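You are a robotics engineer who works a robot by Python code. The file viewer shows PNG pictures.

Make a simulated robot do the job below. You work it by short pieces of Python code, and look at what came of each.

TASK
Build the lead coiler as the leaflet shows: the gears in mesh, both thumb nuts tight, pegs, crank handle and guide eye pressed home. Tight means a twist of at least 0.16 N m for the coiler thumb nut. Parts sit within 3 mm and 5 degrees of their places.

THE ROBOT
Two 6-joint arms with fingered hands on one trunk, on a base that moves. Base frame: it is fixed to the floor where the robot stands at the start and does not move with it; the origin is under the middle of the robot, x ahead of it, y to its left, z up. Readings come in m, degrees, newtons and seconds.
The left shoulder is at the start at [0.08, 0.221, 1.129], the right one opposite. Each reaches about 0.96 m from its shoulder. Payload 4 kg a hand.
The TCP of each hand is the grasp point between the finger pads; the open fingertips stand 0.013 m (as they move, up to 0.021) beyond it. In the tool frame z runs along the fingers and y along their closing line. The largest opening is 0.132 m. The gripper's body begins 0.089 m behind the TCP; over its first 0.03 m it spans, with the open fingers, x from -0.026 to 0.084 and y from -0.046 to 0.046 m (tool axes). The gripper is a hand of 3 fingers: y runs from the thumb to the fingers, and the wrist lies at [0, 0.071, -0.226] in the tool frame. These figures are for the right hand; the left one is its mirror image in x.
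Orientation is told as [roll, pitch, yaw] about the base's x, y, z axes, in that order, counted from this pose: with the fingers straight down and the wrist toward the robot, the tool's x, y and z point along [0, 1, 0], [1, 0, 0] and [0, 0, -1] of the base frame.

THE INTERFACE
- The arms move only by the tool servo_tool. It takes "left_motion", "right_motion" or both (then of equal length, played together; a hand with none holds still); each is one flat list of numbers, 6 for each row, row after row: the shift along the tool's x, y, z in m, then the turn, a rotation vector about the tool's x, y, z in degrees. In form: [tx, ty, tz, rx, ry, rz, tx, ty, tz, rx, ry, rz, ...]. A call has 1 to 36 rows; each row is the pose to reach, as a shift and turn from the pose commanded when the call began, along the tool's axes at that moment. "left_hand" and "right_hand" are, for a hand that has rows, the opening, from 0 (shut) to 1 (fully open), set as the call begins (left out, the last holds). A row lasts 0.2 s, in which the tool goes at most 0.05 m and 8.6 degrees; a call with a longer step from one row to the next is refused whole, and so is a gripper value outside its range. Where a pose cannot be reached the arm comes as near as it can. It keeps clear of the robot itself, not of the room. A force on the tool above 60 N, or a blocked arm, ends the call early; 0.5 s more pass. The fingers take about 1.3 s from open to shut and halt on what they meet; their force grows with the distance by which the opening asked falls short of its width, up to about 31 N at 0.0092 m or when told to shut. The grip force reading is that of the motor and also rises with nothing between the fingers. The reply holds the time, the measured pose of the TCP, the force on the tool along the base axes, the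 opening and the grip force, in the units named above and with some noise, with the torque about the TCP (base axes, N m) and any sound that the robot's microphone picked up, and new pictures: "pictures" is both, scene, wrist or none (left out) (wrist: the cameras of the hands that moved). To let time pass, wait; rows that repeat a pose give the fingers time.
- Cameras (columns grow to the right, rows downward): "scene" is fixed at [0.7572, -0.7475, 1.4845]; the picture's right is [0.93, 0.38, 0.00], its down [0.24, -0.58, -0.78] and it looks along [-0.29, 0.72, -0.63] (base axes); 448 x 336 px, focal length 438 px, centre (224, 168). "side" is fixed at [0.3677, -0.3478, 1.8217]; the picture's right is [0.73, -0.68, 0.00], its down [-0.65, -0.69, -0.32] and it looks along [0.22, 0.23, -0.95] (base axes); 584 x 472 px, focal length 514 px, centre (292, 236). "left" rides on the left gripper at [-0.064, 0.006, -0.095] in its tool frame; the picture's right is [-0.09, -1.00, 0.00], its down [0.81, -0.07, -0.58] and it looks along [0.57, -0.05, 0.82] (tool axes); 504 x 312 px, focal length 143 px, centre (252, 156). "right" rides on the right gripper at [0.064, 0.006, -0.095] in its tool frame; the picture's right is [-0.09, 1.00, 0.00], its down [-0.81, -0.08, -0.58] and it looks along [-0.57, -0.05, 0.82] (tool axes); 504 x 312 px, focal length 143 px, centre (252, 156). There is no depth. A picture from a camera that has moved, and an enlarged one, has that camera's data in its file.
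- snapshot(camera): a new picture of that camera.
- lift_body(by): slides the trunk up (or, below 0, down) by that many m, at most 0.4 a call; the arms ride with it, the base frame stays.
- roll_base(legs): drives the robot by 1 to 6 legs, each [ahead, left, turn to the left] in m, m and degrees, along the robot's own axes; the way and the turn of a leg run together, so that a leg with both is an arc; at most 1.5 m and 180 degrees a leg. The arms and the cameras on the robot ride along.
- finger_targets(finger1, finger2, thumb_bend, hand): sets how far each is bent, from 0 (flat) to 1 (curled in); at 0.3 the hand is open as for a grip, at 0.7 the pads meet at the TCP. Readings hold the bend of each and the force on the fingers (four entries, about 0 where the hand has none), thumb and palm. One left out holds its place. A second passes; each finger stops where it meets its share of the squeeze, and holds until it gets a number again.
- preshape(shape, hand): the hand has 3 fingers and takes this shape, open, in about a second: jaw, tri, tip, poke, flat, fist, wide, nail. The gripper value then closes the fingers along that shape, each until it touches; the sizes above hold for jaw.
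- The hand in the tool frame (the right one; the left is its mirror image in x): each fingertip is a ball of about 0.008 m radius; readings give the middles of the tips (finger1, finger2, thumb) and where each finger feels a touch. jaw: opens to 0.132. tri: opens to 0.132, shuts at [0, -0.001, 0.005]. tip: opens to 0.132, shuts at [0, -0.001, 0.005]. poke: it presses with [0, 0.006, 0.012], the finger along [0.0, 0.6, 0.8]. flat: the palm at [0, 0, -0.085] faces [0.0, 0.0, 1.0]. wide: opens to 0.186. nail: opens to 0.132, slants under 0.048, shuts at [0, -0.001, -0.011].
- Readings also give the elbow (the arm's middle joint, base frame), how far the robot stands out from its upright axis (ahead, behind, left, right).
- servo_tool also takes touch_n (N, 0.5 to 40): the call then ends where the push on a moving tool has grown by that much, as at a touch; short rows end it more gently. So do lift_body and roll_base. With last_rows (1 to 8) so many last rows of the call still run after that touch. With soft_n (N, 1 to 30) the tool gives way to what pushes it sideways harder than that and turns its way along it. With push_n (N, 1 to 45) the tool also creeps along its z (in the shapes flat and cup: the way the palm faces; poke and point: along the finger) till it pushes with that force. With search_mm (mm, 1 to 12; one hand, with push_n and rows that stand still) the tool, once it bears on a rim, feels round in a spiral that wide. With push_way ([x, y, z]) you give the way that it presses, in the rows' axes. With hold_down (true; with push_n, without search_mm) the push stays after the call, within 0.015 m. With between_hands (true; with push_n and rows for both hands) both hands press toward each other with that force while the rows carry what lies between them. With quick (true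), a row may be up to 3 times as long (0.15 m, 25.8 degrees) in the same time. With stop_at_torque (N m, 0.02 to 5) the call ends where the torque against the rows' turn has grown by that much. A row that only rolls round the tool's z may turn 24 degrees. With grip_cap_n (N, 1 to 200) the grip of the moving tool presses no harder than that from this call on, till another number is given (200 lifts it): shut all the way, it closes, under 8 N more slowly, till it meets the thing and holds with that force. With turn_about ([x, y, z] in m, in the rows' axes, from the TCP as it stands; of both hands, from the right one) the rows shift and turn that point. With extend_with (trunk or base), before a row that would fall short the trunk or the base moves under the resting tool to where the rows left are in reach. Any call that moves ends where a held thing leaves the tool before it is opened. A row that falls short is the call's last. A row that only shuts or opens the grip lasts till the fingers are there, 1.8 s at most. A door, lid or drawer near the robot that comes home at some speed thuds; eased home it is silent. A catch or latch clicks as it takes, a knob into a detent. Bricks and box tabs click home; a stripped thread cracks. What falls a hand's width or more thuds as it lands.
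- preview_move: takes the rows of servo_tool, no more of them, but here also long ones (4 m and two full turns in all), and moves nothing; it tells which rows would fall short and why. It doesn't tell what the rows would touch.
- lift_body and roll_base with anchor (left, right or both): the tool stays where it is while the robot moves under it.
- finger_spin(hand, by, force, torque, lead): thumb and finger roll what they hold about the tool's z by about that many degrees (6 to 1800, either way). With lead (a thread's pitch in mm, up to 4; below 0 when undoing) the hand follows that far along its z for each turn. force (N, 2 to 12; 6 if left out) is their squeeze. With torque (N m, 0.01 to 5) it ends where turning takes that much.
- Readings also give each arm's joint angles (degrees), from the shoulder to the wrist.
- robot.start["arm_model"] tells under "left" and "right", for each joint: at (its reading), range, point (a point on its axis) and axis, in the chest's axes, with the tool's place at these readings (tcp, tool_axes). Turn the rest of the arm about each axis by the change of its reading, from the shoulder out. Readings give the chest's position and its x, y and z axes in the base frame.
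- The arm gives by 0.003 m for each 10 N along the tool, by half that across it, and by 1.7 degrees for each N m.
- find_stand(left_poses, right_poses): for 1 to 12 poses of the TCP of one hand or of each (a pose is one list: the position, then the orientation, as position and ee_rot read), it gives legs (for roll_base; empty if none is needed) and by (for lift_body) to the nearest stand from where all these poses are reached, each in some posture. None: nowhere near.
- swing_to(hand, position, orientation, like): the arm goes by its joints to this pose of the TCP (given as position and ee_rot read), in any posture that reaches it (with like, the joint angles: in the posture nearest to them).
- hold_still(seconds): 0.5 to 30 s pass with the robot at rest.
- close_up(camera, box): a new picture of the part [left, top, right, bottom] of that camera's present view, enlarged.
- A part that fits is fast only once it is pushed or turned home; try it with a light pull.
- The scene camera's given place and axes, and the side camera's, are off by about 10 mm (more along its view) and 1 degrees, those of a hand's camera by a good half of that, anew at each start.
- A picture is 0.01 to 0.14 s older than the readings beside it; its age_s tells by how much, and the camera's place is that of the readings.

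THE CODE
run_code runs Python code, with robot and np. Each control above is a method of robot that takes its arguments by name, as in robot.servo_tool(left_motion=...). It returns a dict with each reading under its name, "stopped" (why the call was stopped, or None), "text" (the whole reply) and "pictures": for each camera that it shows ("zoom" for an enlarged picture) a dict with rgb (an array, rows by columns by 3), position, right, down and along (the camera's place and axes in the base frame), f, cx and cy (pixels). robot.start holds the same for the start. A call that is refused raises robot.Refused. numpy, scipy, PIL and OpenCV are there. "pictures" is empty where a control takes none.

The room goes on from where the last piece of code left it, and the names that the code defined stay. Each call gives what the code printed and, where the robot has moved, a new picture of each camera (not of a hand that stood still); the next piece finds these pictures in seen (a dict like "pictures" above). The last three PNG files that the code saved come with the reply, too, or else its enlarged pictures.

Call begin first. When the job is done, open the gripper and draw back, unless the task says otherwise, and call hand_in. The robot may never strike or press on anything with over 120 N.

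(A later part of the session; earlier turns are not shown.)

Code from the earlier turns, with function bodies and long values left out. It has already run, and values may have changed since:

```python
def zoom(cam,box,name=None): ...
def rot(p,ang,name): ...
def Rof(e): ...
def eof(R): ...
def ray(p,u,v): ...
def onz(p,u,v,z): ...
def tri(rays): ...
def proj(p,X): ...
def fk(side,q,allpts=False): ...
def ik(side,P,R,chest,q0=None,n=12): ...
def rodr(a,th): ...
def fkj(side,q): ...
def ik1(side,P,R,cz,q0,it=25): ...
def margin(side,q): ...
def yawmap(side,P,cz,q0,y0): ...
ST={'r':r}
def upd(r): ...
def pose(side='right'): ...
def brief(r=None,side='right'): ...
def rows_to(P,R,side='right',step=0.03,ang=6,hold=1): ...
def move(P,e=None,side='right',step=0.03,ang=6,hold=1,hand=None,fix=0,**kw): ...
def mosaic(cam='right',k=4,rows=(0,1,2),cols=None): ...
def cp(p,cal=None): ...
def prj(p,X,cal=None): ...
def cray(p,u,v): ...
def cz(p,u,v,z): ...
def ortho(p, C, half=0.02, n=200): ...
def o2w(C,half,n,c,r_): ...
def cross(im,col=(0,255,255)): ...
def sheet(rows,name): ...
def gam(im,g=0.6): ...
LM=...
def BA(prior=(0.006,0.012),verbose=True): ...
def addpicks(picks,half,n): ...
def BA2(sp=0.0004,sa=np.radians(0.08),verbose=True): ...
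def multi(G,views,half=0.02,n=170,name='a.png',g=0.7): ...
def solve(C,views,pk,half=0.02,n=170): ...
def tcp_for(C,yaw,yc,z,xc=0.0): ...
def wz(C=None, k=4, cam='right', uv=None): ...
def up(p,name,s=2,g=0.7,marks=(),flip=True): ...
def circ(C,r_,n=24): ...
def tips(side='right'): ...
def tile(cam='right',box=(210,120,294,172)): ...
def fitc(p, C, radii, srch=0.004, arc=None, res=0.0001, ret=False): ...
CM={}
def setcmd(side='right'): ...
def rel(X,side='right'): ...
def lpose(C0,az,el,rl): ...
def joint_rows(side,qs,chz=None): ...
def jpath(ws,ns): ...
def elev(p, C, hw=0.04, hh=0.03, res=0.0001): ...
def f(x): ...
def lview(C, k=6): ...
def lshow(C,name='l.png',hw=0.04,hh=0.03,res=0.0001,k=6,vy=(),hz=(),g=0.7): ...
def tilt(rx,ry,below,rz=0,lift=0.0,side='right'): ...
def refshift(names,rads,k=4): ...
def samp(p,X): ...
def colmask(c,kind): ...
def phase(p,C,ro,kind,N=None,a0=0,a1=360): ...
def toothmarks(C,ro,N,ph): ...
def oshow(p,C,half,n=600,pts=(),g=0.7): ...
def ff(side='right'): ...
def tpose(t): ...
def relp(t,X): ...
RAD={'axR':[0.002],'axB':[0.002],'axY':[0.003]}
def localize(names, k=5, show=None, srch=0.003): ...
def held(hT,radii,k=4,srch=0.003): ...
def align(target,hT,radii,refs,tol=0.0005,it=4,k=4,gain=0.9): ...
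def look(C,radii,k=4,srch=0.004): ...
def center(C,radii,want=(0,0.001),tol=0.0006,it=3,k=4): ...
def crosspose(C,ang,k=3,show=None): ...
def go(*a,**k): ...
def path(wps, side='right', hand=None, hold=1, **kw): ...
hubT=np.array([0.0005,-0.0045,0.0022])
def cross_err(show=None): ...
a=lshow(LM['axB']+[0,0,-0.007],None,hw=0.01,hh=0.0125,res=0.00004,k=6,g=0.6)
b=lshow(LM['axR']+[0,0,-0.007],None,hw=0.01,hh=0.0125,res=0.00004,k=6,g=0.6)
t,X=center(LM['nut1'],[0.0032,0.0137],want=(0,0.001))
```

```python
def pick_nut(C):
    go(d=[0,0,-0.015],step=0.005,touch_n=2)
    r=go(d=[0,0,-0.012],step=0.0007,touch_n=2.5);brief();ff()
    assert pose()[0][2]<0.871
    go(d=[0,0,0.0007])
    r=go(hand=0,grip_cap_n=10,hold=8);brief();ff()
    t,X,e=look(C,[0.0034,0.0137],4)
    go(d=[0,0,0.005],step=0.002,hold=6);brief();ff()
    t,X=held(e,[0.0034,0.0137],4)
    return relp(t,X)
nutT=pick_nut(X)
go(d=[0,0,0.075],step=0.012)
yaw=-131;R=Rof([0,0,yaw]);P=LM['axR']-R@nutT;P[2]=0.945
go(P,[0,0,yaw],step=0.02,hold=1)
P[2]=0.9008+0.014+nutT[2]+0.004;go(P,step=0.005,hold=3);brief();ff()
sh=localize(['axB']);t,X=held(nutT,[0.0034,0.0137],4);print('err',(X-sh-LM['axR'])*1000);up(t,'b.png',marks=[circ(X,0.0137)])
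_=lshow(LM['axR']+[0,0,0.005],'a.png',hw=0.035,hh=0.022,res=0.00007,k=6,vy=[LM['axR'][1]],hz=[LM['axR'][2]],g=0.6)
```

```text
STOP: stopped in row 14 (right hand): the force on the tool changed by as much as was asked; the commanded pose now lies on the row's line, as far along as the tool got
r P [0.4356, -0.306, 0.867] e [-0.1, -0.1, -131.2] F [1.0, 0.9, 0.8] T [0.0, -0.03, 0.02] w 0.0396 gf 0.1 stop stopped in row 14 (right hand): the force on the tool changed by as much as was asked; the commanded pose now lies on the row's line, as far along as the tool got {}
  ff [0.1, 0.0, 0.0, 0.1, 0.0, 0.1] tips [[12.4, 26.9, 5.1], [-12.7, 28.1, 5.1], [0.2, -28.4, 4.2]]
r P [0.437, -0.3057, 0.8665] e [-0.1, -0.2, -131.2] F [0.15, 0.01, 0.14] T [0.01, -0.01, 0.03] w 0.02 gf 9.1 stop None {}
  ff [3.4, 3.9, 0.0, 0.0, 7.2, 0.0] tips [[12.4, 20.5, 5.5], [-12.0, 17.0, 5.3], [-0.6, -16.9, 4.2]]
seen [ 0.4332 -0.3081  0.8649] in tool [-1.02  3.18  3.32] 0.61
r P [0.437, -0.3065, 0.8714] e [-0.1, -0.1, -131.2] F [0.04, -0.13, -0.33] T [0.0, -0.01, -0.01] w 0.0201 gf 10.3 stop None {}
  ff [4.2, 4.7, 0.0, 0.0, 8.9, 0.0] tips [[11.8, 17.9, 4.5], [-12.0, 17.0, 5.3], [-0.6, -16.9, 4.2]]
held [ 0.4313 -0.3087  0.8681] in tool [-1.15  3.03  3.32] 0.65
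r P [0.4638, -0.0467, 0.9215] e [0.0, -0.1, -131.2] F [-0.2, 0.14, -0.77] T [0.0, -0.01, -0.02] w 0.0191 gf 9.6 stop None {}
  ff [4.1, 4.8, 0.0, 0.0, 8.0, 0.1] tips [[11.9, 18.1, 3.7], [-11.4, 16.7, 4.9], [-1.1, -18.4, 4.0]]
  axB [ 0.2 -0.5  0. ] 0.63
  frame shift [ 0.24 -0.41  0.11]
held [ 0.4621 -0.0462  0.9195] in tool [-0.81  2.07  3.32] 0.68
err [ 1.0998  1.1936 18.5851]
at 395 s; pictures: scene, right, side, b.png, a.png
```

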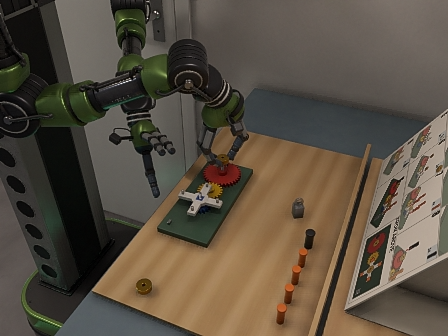

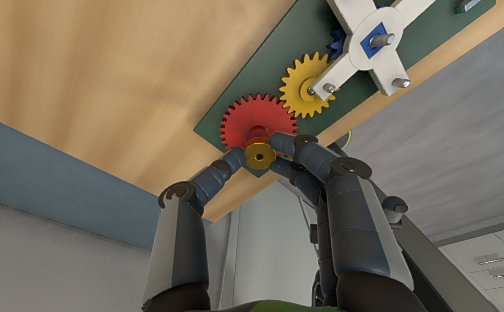

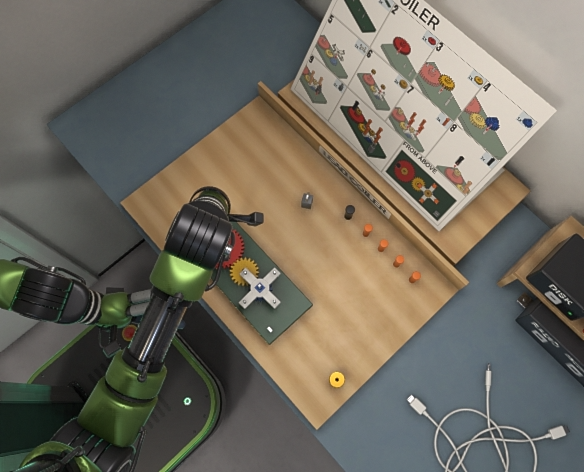

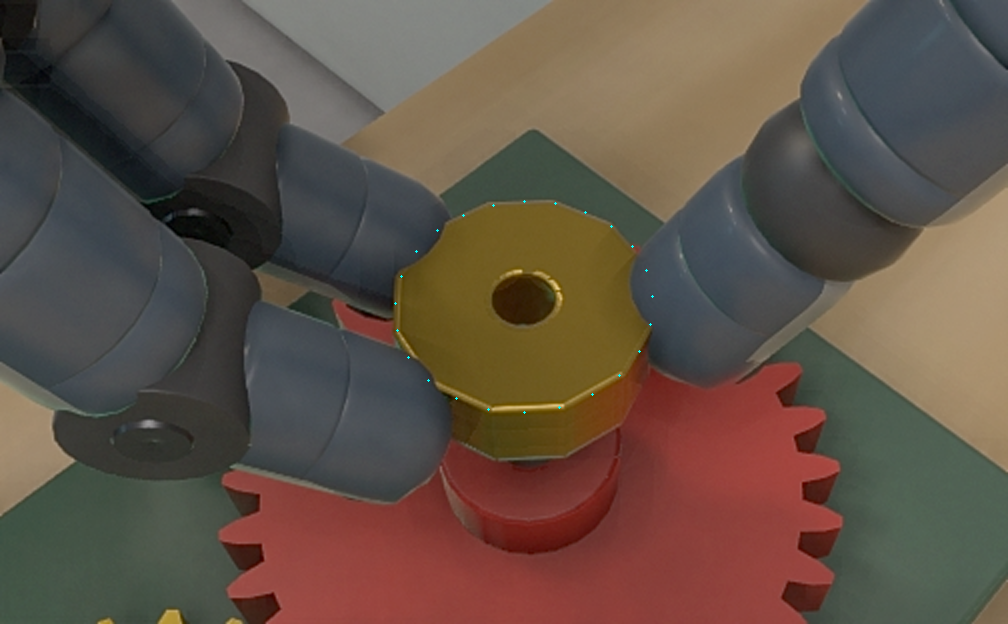

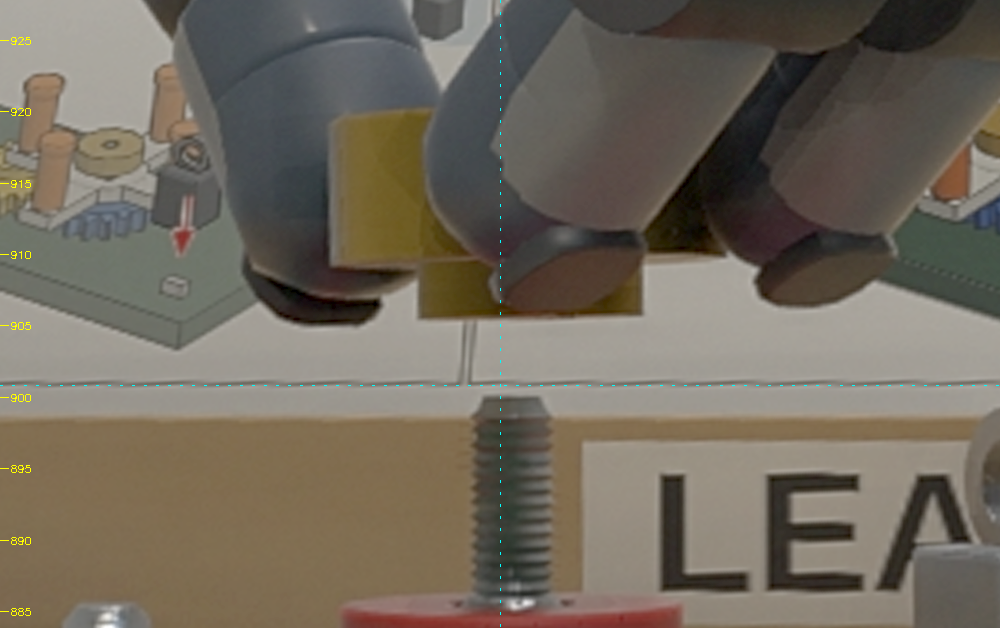

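```python
LM['rhub']=np.array([0.4608,-0.047,0.8857]);RAD['rhub']=[0.0119]
sh=localize(['axB','rhub'],show='c.png',srch=0.004)
t,X=held(nutT,[0.0034,0.0137],4);print('err',(X-sh-LM['axR'])*1000,'tcp',tpose(t)[0]-sh,CM['right'][0])
up(t,'b.png',marks=[circ(X,0.0137),circ(LM['rhub']+sh,0.0119,48)])
```

```text
axB [ 0.2 -0.5  0. ] 0.63
  rhub [ 2.7 -1.3  0. ] 0.4
  frame shift [ 1.14 -0.75 -0.65]
held [ 0.4621 -0.0462  0.9195] in tool [-0.81  2.07  3.32] 0.69
err [ 0.2003  1.5336 19.3488] tcp [ 0.4629 -0.0445  0.9235] [ 0.4636 -0.0455  0.9221]
at 395 s; pictures: c.png, b.png
```

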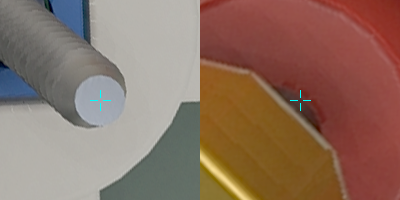

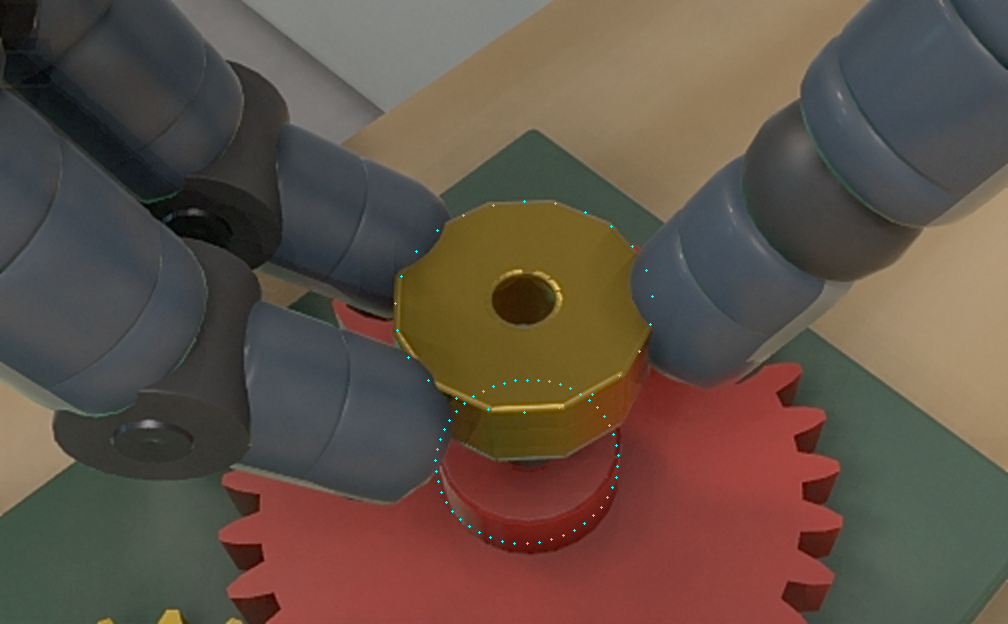

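```python
go(d=[-0.0025,0.0012,-0.003],step=0.002,hold=3);brief()
t,X=held(nutT,[0.0034,0.0137],6)
H=np.array([X[0],X[1],X[2]-(0.9174-0.8857)])
up(t,'b.png',marks=[circ(X,0.0137),circ(H,0.0119,48)])
_=lshow(LM['axR']+[0,0,0.003],'a.png',hw=0.035,hh=0.022,res=0.00007,k=6,vy=[LM['axR'][1]],hz=[LM['axR'][2]],g=0.6)
```

```text
r P [0.4624, -0.0439, 0.9198] e [0.0, -0.1, -131.2] F [-0.3, -0.09, -0.51] T [0.03, 0.01, 0.01] w 0.0206 gf 10.0 stop None {}
held [ 0.4598 -0.0462  0.9148] in tool [-1.    2.9   3.32] 0.69
at 396 s; pictures: scene, right, side, b.png, a.png
```

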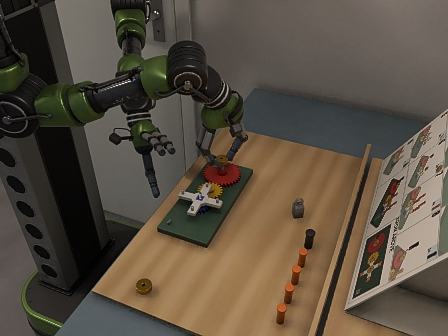

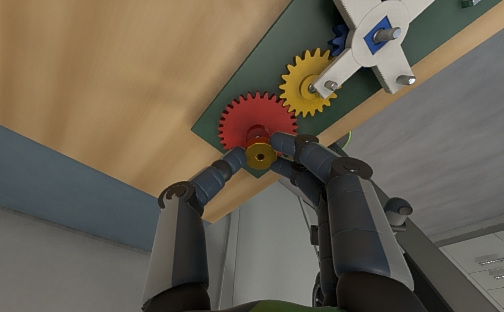

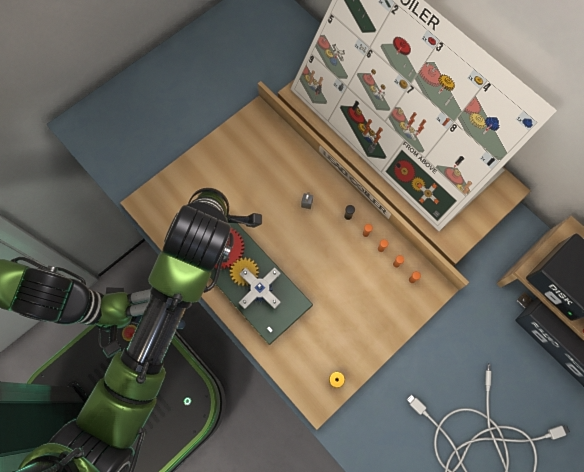

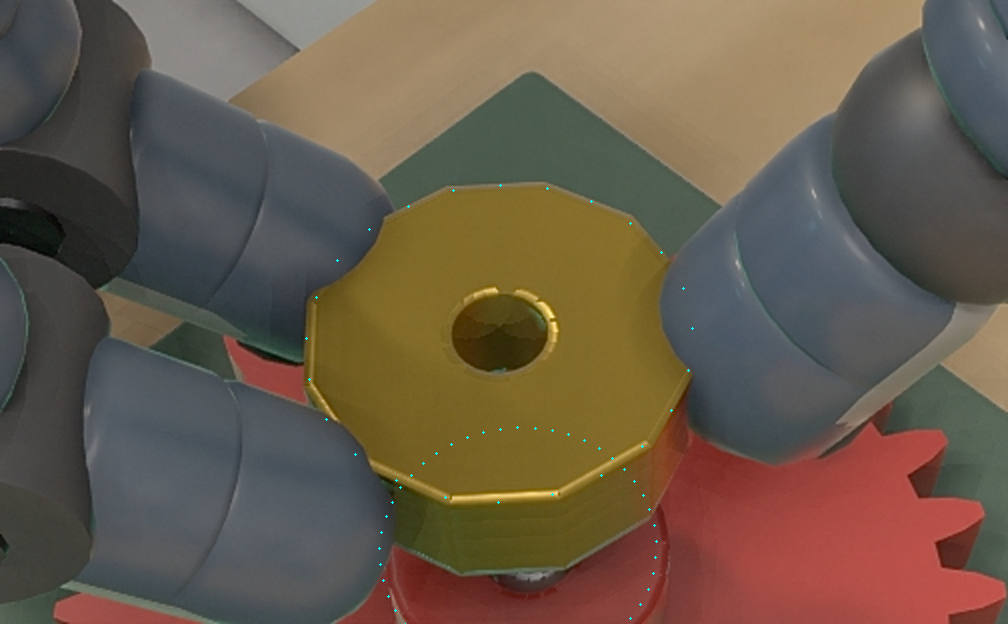

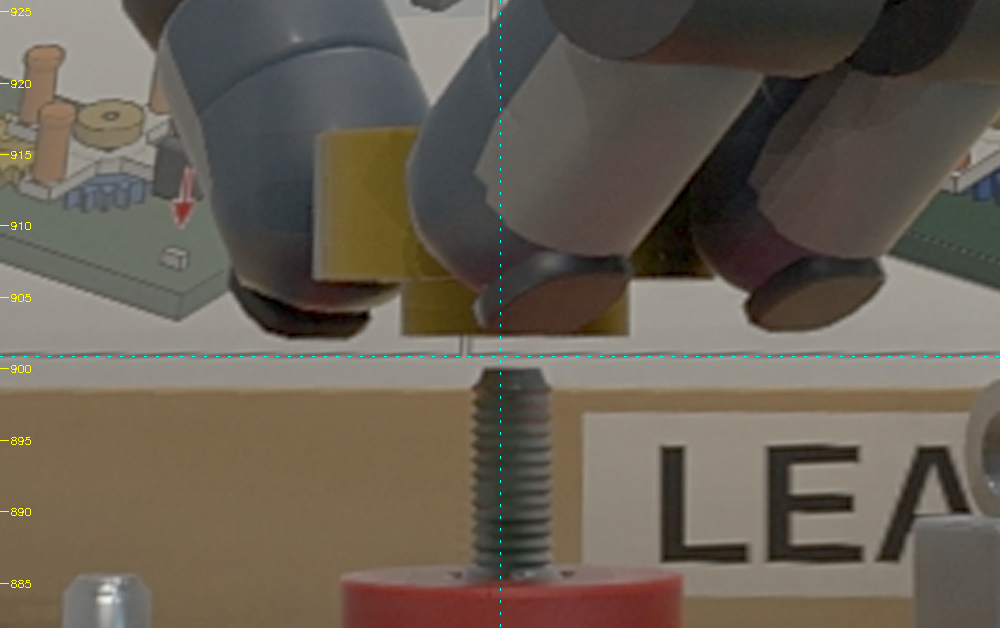

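```python
def nutcheck(ax,zref,rref,gap=None):
    t=wz(pose()[0]+pose()[1]@(nutT+[0,0,0.012]),5);p_,R_=tpose(t);X=fitc(t,p_+R_@nutT,[0.0034,0.0137],srch=0.003)
    print('nut in tool',(relp(t,X)*1000).round(2),X)
    up(t,'b.png',marks=[circ(X,0.0137),circ([X[0],X[1],zref],rref,48)])
    lshow(ax+[0,0,0.0],'a.png',hw=0.035,hh=0.022,res=0.00007,k=6,vy=[ax[1]],hz=[ax[2]],g=0.6)
    return t,X
go(d=[0.0011,0.0002,0],hold=2)
r=go(d=[0,0,-0.012],step=0.0005,touch_n=2.5);brief();ff()
t,X=nutcheck(LM['axR'],0.8857,0.0119)
```

```text
r P [0.4636, -0.0451, 0.9081] e [-0.1, -0.1, -131.2] F [-0.8, 0.5, -1.3] T [0.03, 0.01, 0.01] w 0.0208 gf 10.1 stop None {}
  ff [4.5, 5.5, 0.1, 0.0, 8.5, 0.1] tips [[11.9, 18.1, 3.7], [-11.8, 17.6, 3.7], [-0.1, -17.3, 4.4]]
nut in tool [-0.95  3.12  3.32] [ 0.4605 -0.0458  0.9039]
at 402 s; pictures: scene, right, side, b.png, a.png
```

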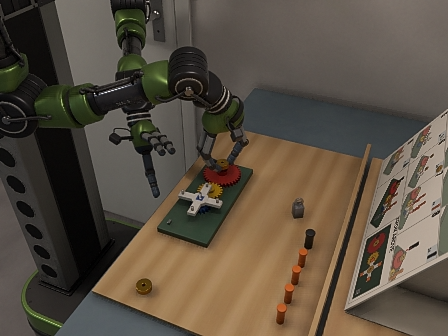

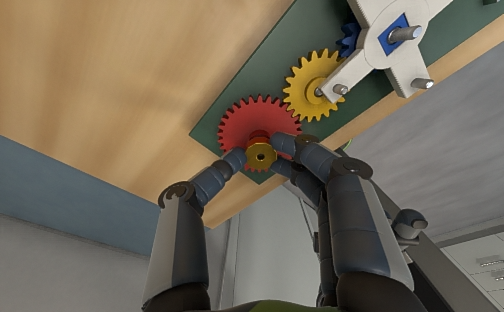

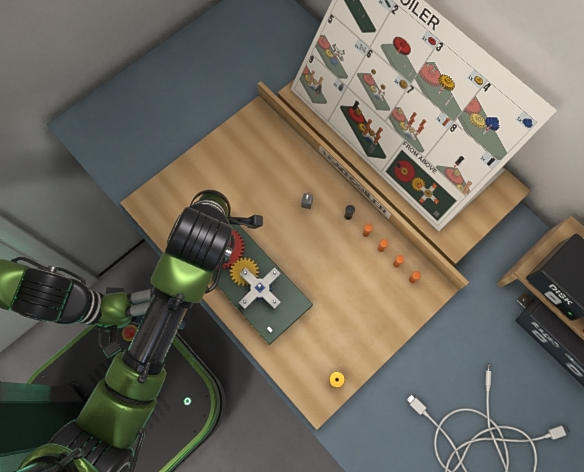

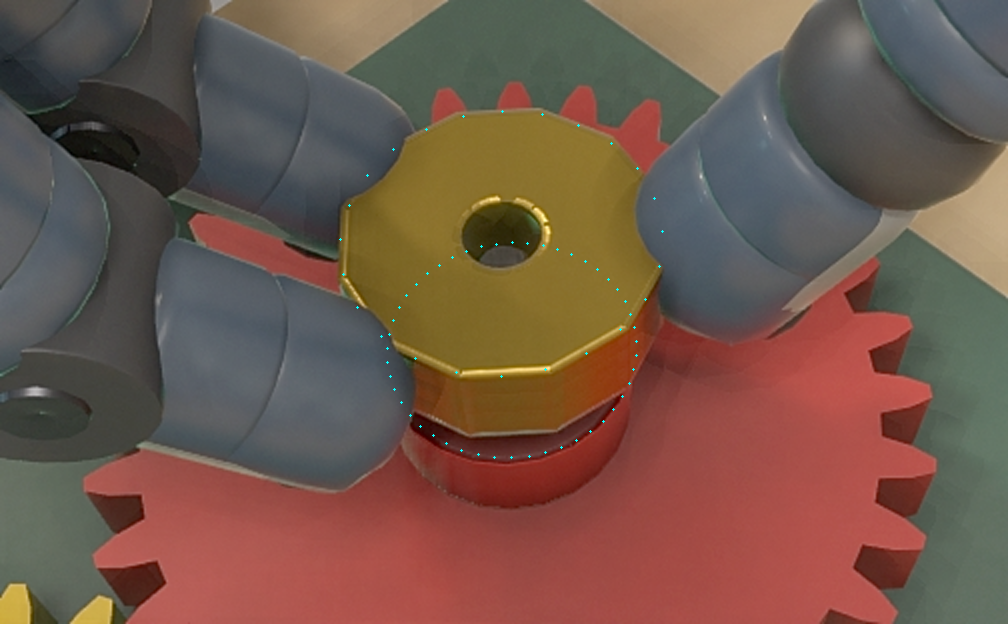

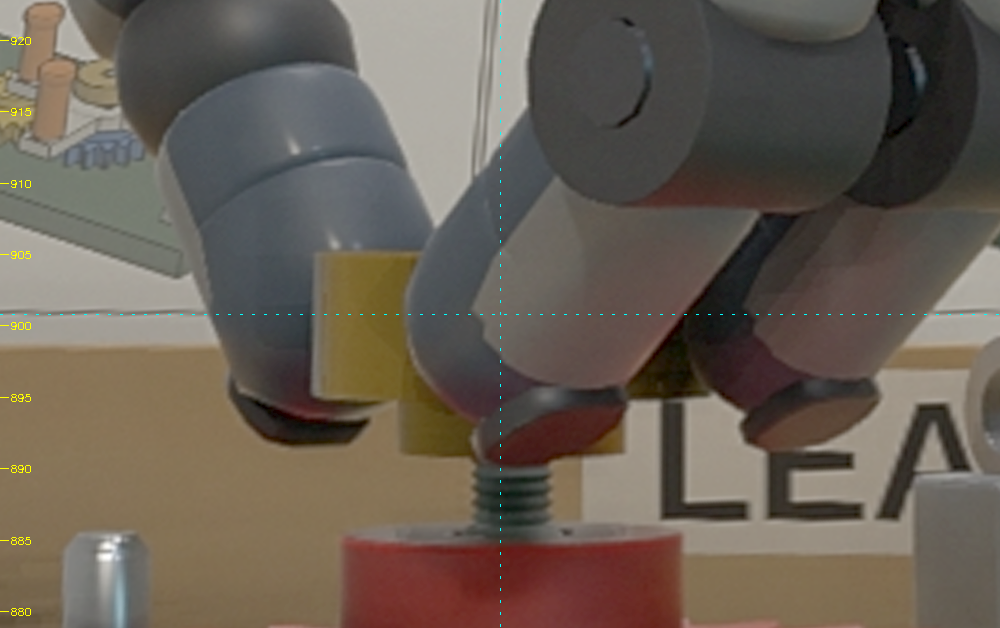

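```python
r=go(d=[0,0,-0.008],step=0.0004,touch_n=2.5);brief();ff()
t,X=nutcheck(LM['axR'],0.8857,0.0119)
```

```text
STOP: stopped in row 2 (right hand): the force on the tool changed by as much as was asked; the commanded pose now lies on the row's line, as far along as the tool got
r P [0.4639, -0.0441, 0.9067] e [-0.1, -0.1, -131.2] F [-0.3, 0.8, -1.9] T [-0.02, 0.04, 0.01] w 0.0208 gf 10.2 stop stopped in row 2 (right hand): the force on the tool changed by as much as was asked; the commanded pose now lies on the row's line, as far along as the tool got {}
  ff [4.5, 5.8, 0.1, 0.1, 8.3, 0.0] tips [[11.9, 18.1, 3.7], [-11.4, 16.7, 4.9], [-0.1, -17.3, 4.4]]
nut in tool [-0.87  3.05  3.32] [ 0.4597 -0.0446  0.9031]
at 403 s; pictures: scene, side, b.png, a.png
```

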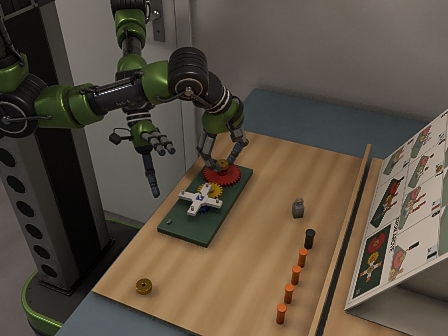

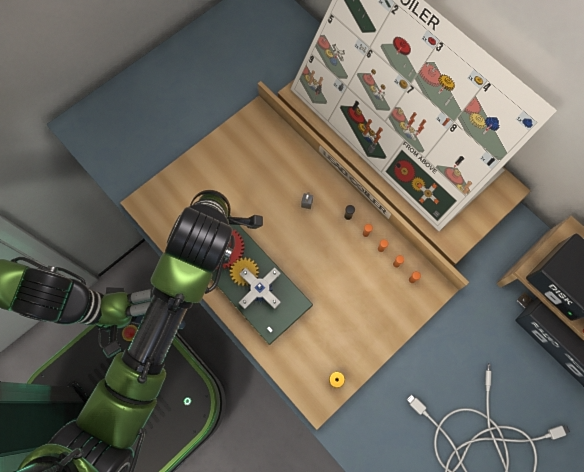

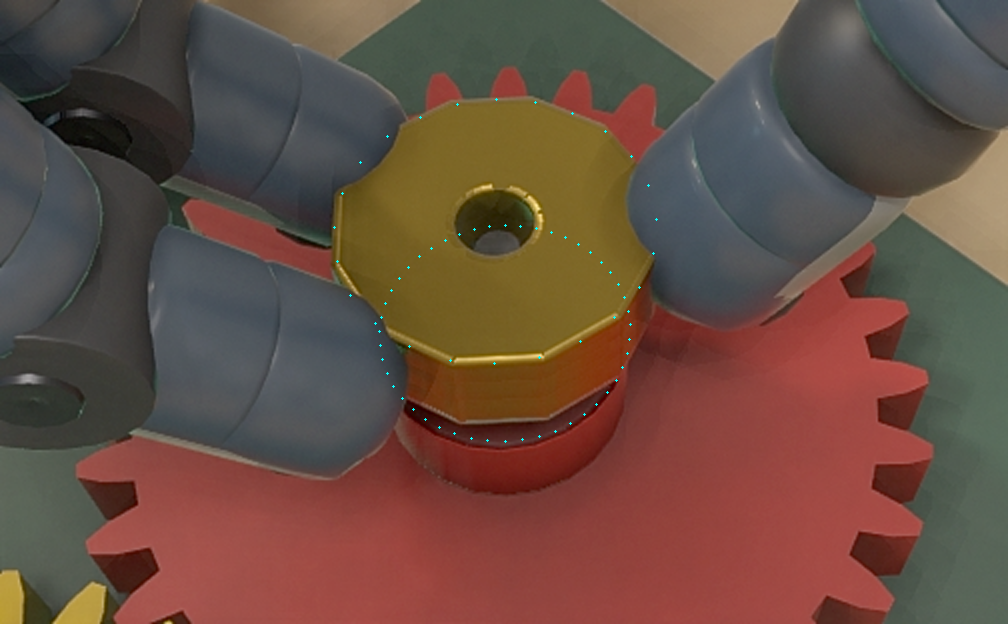

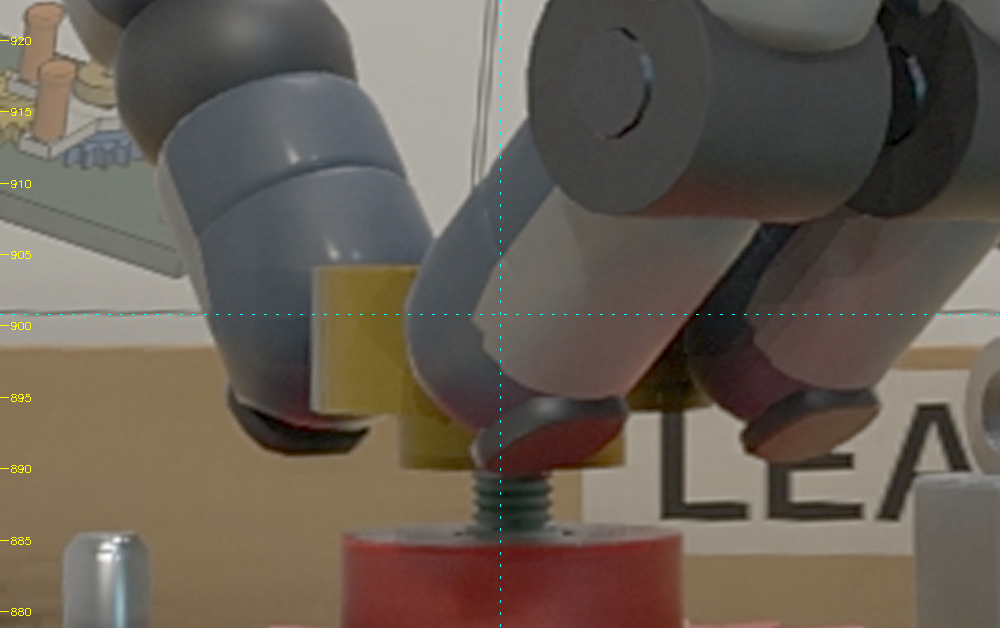

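```python
go(hand=0.24,hold=4);brief()
t,X=center(X,[0.0034,0.0137],want=(0,0.001),k=5)
c0=ST['r']['clock']
r=upd(robot.finger_spin(hand='right',by=360,force=6,torque=0.1,lead=1.0))
print(r['text']);setcmd()
t,X=nutcheck(LM['axR'],0.8857,0.0119)
```

```text
r P [0.4639, -0.0442, 0.9071] e [0.0, -0.1, -131.2] F [-0.57, -0.1, -0.45] T [-0.01, 0.0, 0.01] w 0.0325 gf 0.0 stop None {}
seen [ 0.4597 -0.0446  0.9031] in tool [-1.03  2.98  3.71] 0.74
seen [ 0.4597 -0.0461  0.9031] in tool [0.06 1.23 3.58] 0.74
clock: 471.2
left_position: [0.326, -0.0858, 0.8665]
left_ee_rot: [-31.7, -72.2, -8.6]
left_force: [0.5, -0.4, -0.3]
left_mean force: [-0.01, -0.12, 0.13]
left_wrist_torque: [0.01, -0.02, -0.04]
left_width: 0.1323
left_finger_force: 0.2
left_shape: jaw
left_bend: [0.3, 0.3, 0.3]
left_finger forces: [0.1, 0.1, 0.0, 0.1, 0.0, 0.0]
left_fingertips: [[-0.012, 0.0735, 0.0045], [0.0126, 0.0742, 0.0046], [-0.0003, -0.075, 0.0037]]
left_joint angles: [-58.0, -27.0, 0.0, 107.7, -4.9, -45.2, 24.2]
left_elbow: [0.0064, 0.3383, 1.084]
right_position: [0.4631, -0.0454, 0.9057]
right_ee_rot: [-1.2, 0.1, -120.9]
right_force: [0.7, 0.0, 0.0]
right_mean force: [0.15, 0.39, -0.27]
right_wrist_torque: [0.0, -0.07, 0.0]
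right_width: 0.0301
right_finger_force: 0.0
right_shape: tip
right_bend: [0.61, 0.61, 0.61]
right_finger forces: [0.0, 0.1, 0.1, 0.0, 0.0, 0.1]
right_fingertips: [[0.0123, 0.0226, 0.0051], [-0.0123, 0.023, 0.0055], [0.0, -0.0237, 0.0044]]
right_joint angles: [-17.6, -1.4, 0.0, 109.6, 26.6, -77.7, 140.3]
right_elbow: [0.1082, -0.2101, 1.0621]
trunk travel left (down, up): [-0.69, 0.15]
robot x, y, heading: [0.001, -0.0029, 0.1]
stands out: [0.543, 0.29, 0.413, 0.311]
chest position: [0.0019, 0.0003, 1.4362]
chest axes: [[1.0, 0.0, -0.0011], [0.0, 1.0, -0.0002], [0.0011, 0.0002, 1.0]]
fingers rolled: 290.0
strokes: 9
nut in tool [-1.89  1.03  3.34] [ 0.4586 -0.0458  0.9023]
at 471 s; pictures: scene, right, side, b.png, a.png
```

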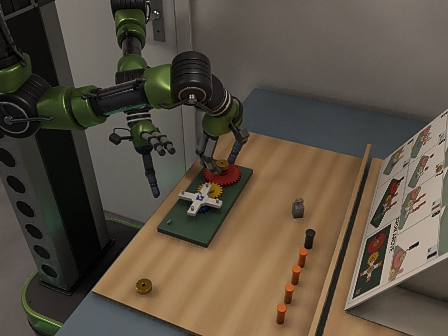

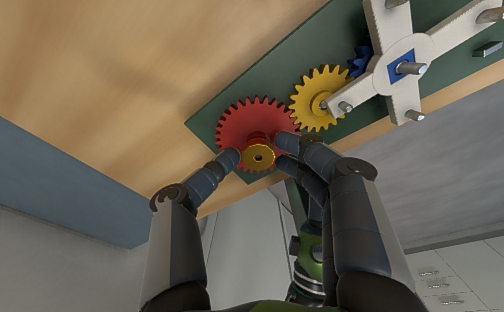

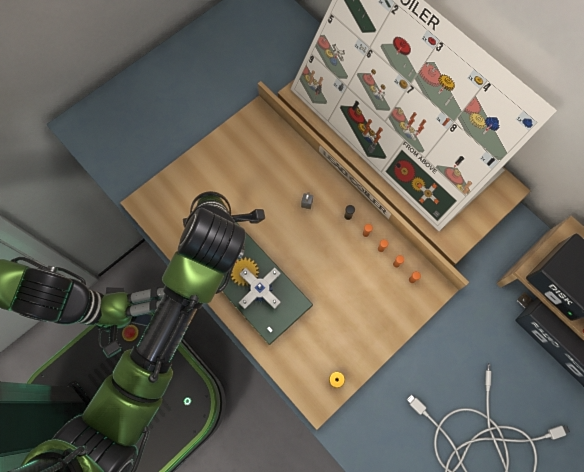

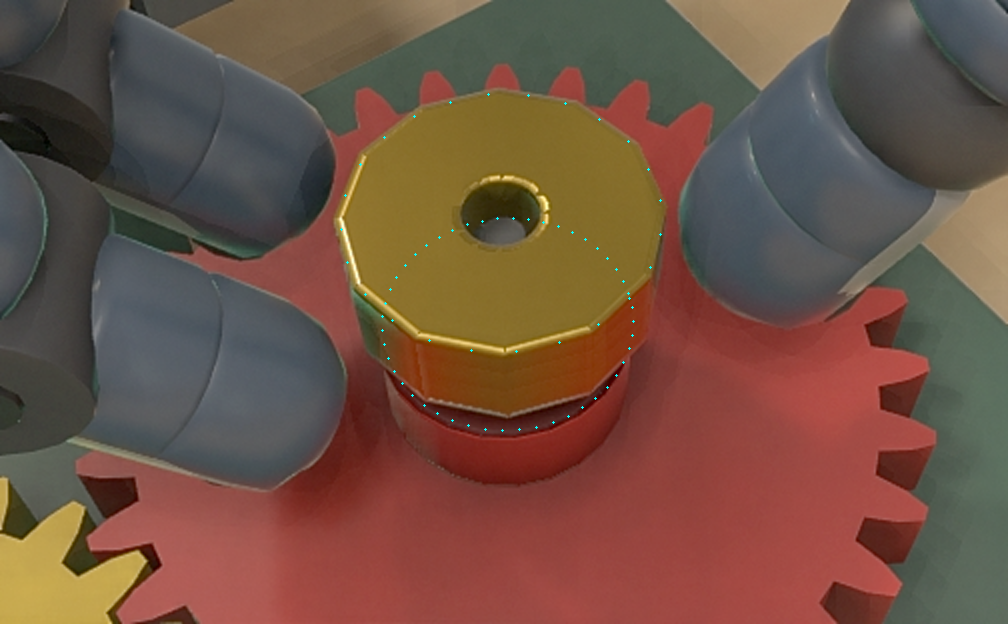

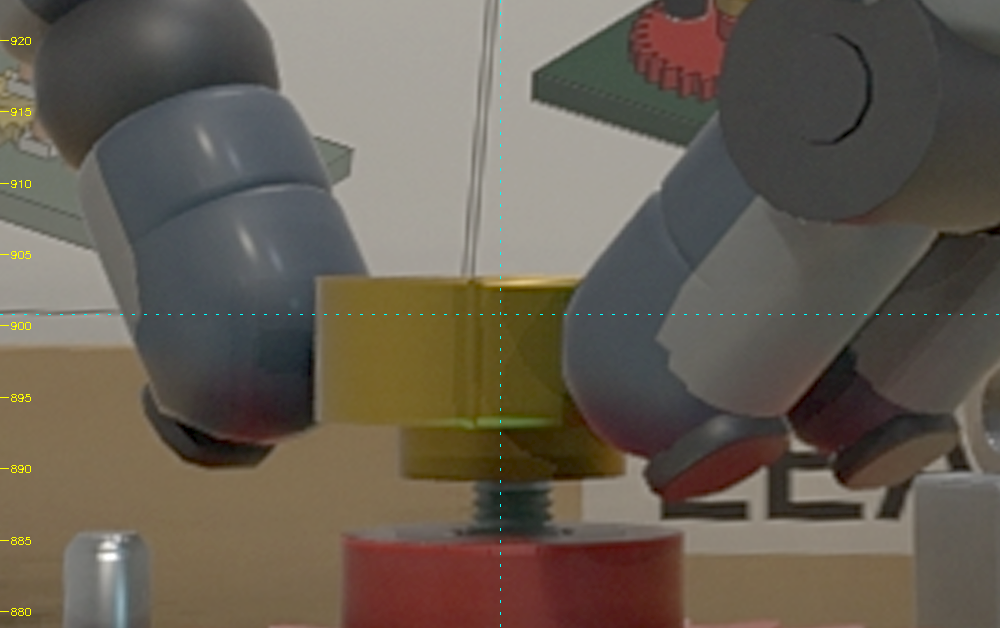

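```python
for y in (-65,-75,-138,-142): print(y,ik1('right',np.array([0.461,-0.047,0.904]),Rof([0,0,y]),1.437,ST['r']['right_joint angles']))
NR=[0.0034,0.0137];WANT=np.array([0,0.001,0])
def yaw_now(): return eof(CM['right'][1])[2]
def turn_to(y1,dz=0.0,rate=12,hand=None,hold=0,**kw):
    p0,r0=CM['right'];y0=yaw_now();c=p0+r0@WANT;n=int(np.ceil(abs(y1-y0)/rate))
    wp=[]
    for k in range(1,n+1):
        y=y0+(y1-y0)*k/n;wp.append((c-Rof([0,0,y])@WANT+[0,0,dz*k/n],y,1))
    r=path(wp,hand=hand,hold=hold,**kw)
    if r['stopped']:
        y=ST['r']['right_ee_rot'][2];CM['right']=(c-Rof([0,0,y])@WANT,Rof([0,0,y]))
    return r
def nut_center(ztop,it=2):
    # centre on the nut and set the pads 4.5 mm under its top
    p_,R_=pose();C=p_+R_@WANT;C[2]=ztop
    t,X=center(C,NR,want=WANT[:2],k=5,it=it,tol=0.0007);return t,X
def stroke(ya,yb,tq=0.08,cap=8,rate=8):
    turn_to(ya,rate=8)
    go(hand=0,grip_cap_n=cap,hold=3)
    r=turn_to(yb,dz=-0.001*abs(yb-ya)/360,rate=rate,stop_at_torque=tq)
    st=r['stopped'];print('yaw',r['right_ee_rot'][2],'F',r['right_force'],'T',r['right_wrist_torque'],'gf',r['right_finger_force'],'w',r['right_width'],st or '')
    go(hand=0.25,hold=2)
    return st
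go(e=[0,0,-121],hand=0.25,hold=2)
t,X=nut_center(0.9036)
for i in range(6):
    if stroke(-75,-138): break
t,X=nutcheck(LM['axR'],0.8857,0.0119)
```

```text
-65 [ -14.973     7.3436    0.       98.7963   41.9825 -108.7633   93.1348]
-75 [ -14.8238    5.5049    0.      101.069    41.2686 -102.8073  100.7719]
-138 [-21.1002  -3.6334   0.     111.4058  14.1336 -70.3405 158.8752]
-142 [-21.8644  -3.87     0.     111.652   11.0461 -69.3642 163.5923]
seen [ 0.4612 -0.0469  0.9036] in tool [-1.89  1.13  2.45] 0.75
seen [ 0.4599 -0.0469  0.9036] in tool [0.68 0.54 1.82] 0.75
yaw -138.3 F [-1.9, 2.0, -0.8] T [-0.02, -0.01, 0.0] gf 7.7 w 0.0211 
yaw -137.8 F [-2.1, 4.4, 0.2] T [0.0, 0.03, 0.03] gf 7.9 w 0.0207 
yaw -138.2 F [-1.4, 3.4, 0.1] T [0.03, -0.04, 0.02] gf 8.0 w 0.0202 
yaw -138.1 F [-0.5, 2.7, -0.5] T [0.03, 0.01, 0.03] gf 8.4 w 0.0191 
yaw -138.0 F [0.8, 3.7, 0.3] T [0.02, 0.01, 0.03] gf 7.4 w 0.0199 
yaw -137.9 F [0.5, 0.9, -0.1] T [0.02, 0.03, 0.06] gf 5.6 w 0.0176 
nut in tool [-0.27  0.73  3.34] [ 0.4597 -0.0455  0.9013]
at 519 s; pictures: scene, right, side, b.png, a.png
```

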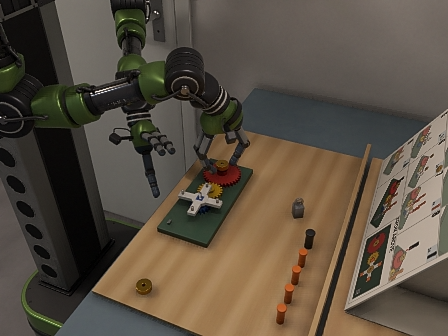

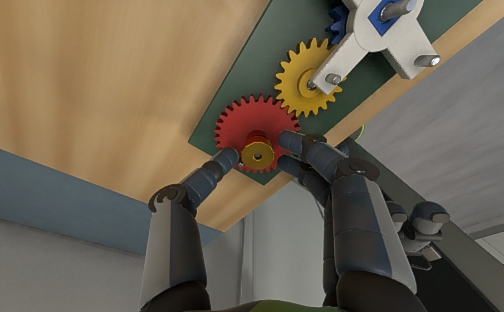

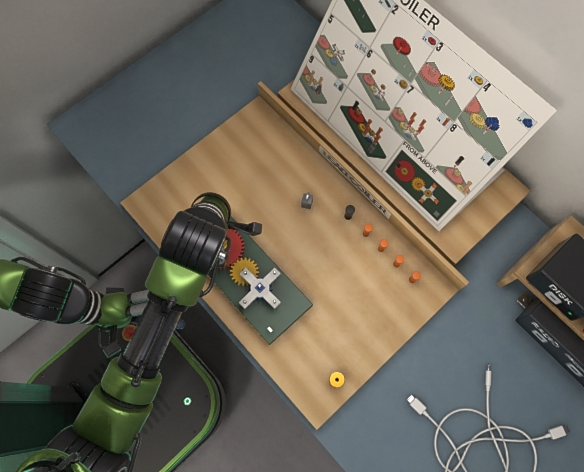

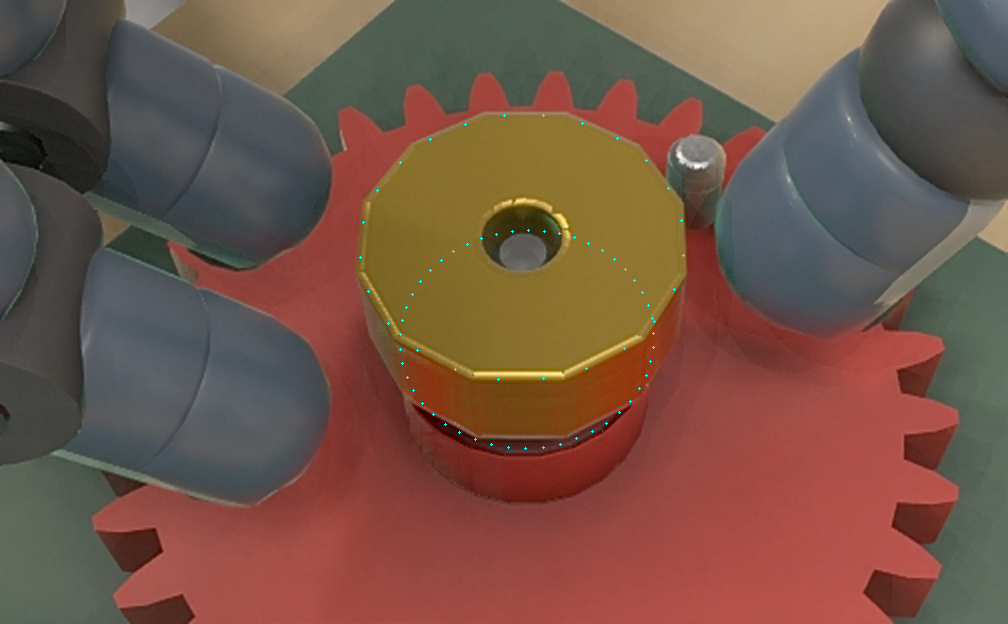

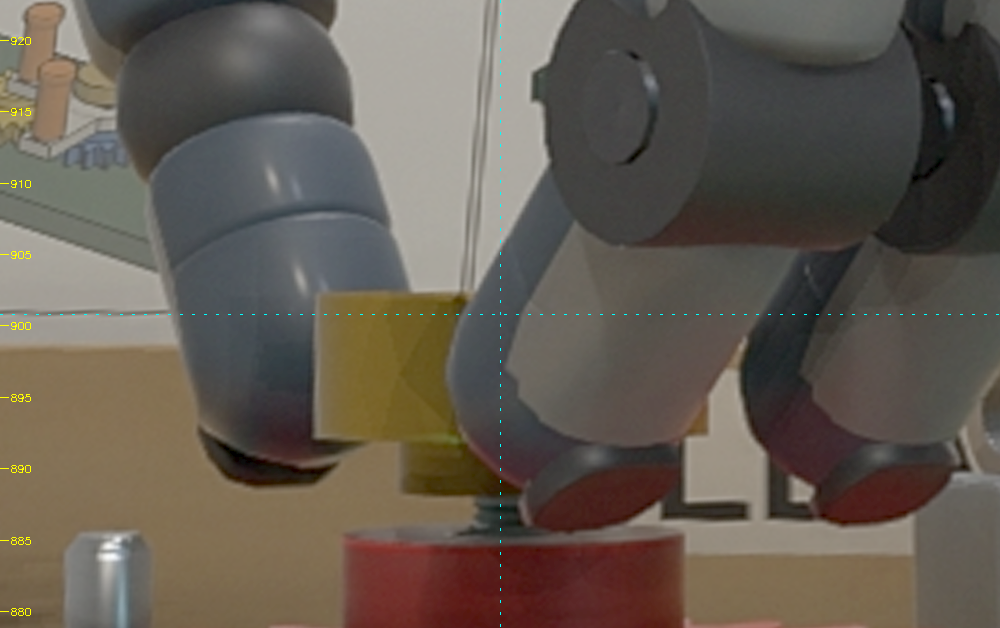

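```python
def stroke(ya,yb,tq=0.08,cap=8,rate=8,follow=0.35):
    d=0.001*abs(yb-ya)/360
    turn_to(ya,rate=8,dz=d*(1-follow))
    go(hand=0,grip_cap_n=cap,hold=3)
    r=turn_to(yb,dz=-d,rate=rate,stop_at_torque=tq)
    st=r['stopped'];print('yaw',r['right_ee_rot'][2],'z',r['right_position'][2],'F',r['right_force'],'T',r['right_wrist_torque'],'gf',r['right_finger_force'],'w',r['right_width'],st or '')
    go(hand=0.25,hold=2)
    return st
for i in range(17):
    if stroke(-75,-138): break
t,X=nutcheck(LM['axR'],0.8857,0.0119)
```

```text
yaw -138.0 z 0.9039 F [2.9, 1.2, 0.7] T [0.0, 0.02, 0.0] gf 8.2 w 0.0188 
yaw -138.2 z 0.9043 F [0.8, 3.5, -0.7] T [-0.01, 0.04, 0.0] gf 8.0 w 0.0182 
yaw -138.2 z 0.9045 F [1.0, 1.5, 0.3] T [-0.01, -0.04, 0.03] gf 7.6 w 0.0205 
yaw -137.9 z 0.9047 F [1.7, 2.7, -0.1] T [-0.01, -0.03, 0.05] gf 7.9 w 0.0201 
yaw -138.0 z 0.9043 F [2.0, 2.5, 0.3] T [0.02, 0.02, 0.03] gf 8.0 w 0.0178 
yaw -138.2 z 0.9035 F [1.3, 1.5, 0.0] T [0.01, 0.02, 0.02] gf 8.1 w 0.0204 
yaw -138.0 z 0.9034 F [2.3, 0.5, 0.6] T [0.0, 0.02, 0.0] gf 7.6 w 0.0196 
yaw -138.0 z 0.9039 F [1.4, 1.1, 0.4] T [-0.01, -0.02, 0.02] gf 8.0 w 0.0172 
yaw -138.1 z 0.904 F [0.5, 1.5, -0.8] T [0.01, 0.04, 0.04] gf 5.8 w 0.0212 
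yaw -138.1 z 0.9037 F [0.2, 0.7, 0.0] T [0.01, 0.01, 0.03] gf 6.2 w 0.0199 
yaw -138.1 z 0.9038 F [-0.3, 0.3, 0.5] T [0.0, 0.01, 0.03] gf 8.2 w 0.0196 
yaw -138.2 z 0.9047 F [2.5, -0.8, -0.3] T [-0.02, -0.02, 0.01] gf 8.2 w 0.0185 
STOP: stopped in row 8 (right hand): the torque grew by the amount asked; the commanded pose is now the measured one
yaw -138.0 z 0.9042 F [1.4, 0.7, 0.2] T [0.0, 0.01, 0.06] gf 8.5 w 0.0185 stopped in row 8 (right hand): the torque grew by the amount asked; the commanded pose is now the measured one
nut in tool [0.51 2.38 3.32] [ 0.4593 -0.0454  0.8994]
at 617 s; pictures: scene, side, b.png, a.png
```

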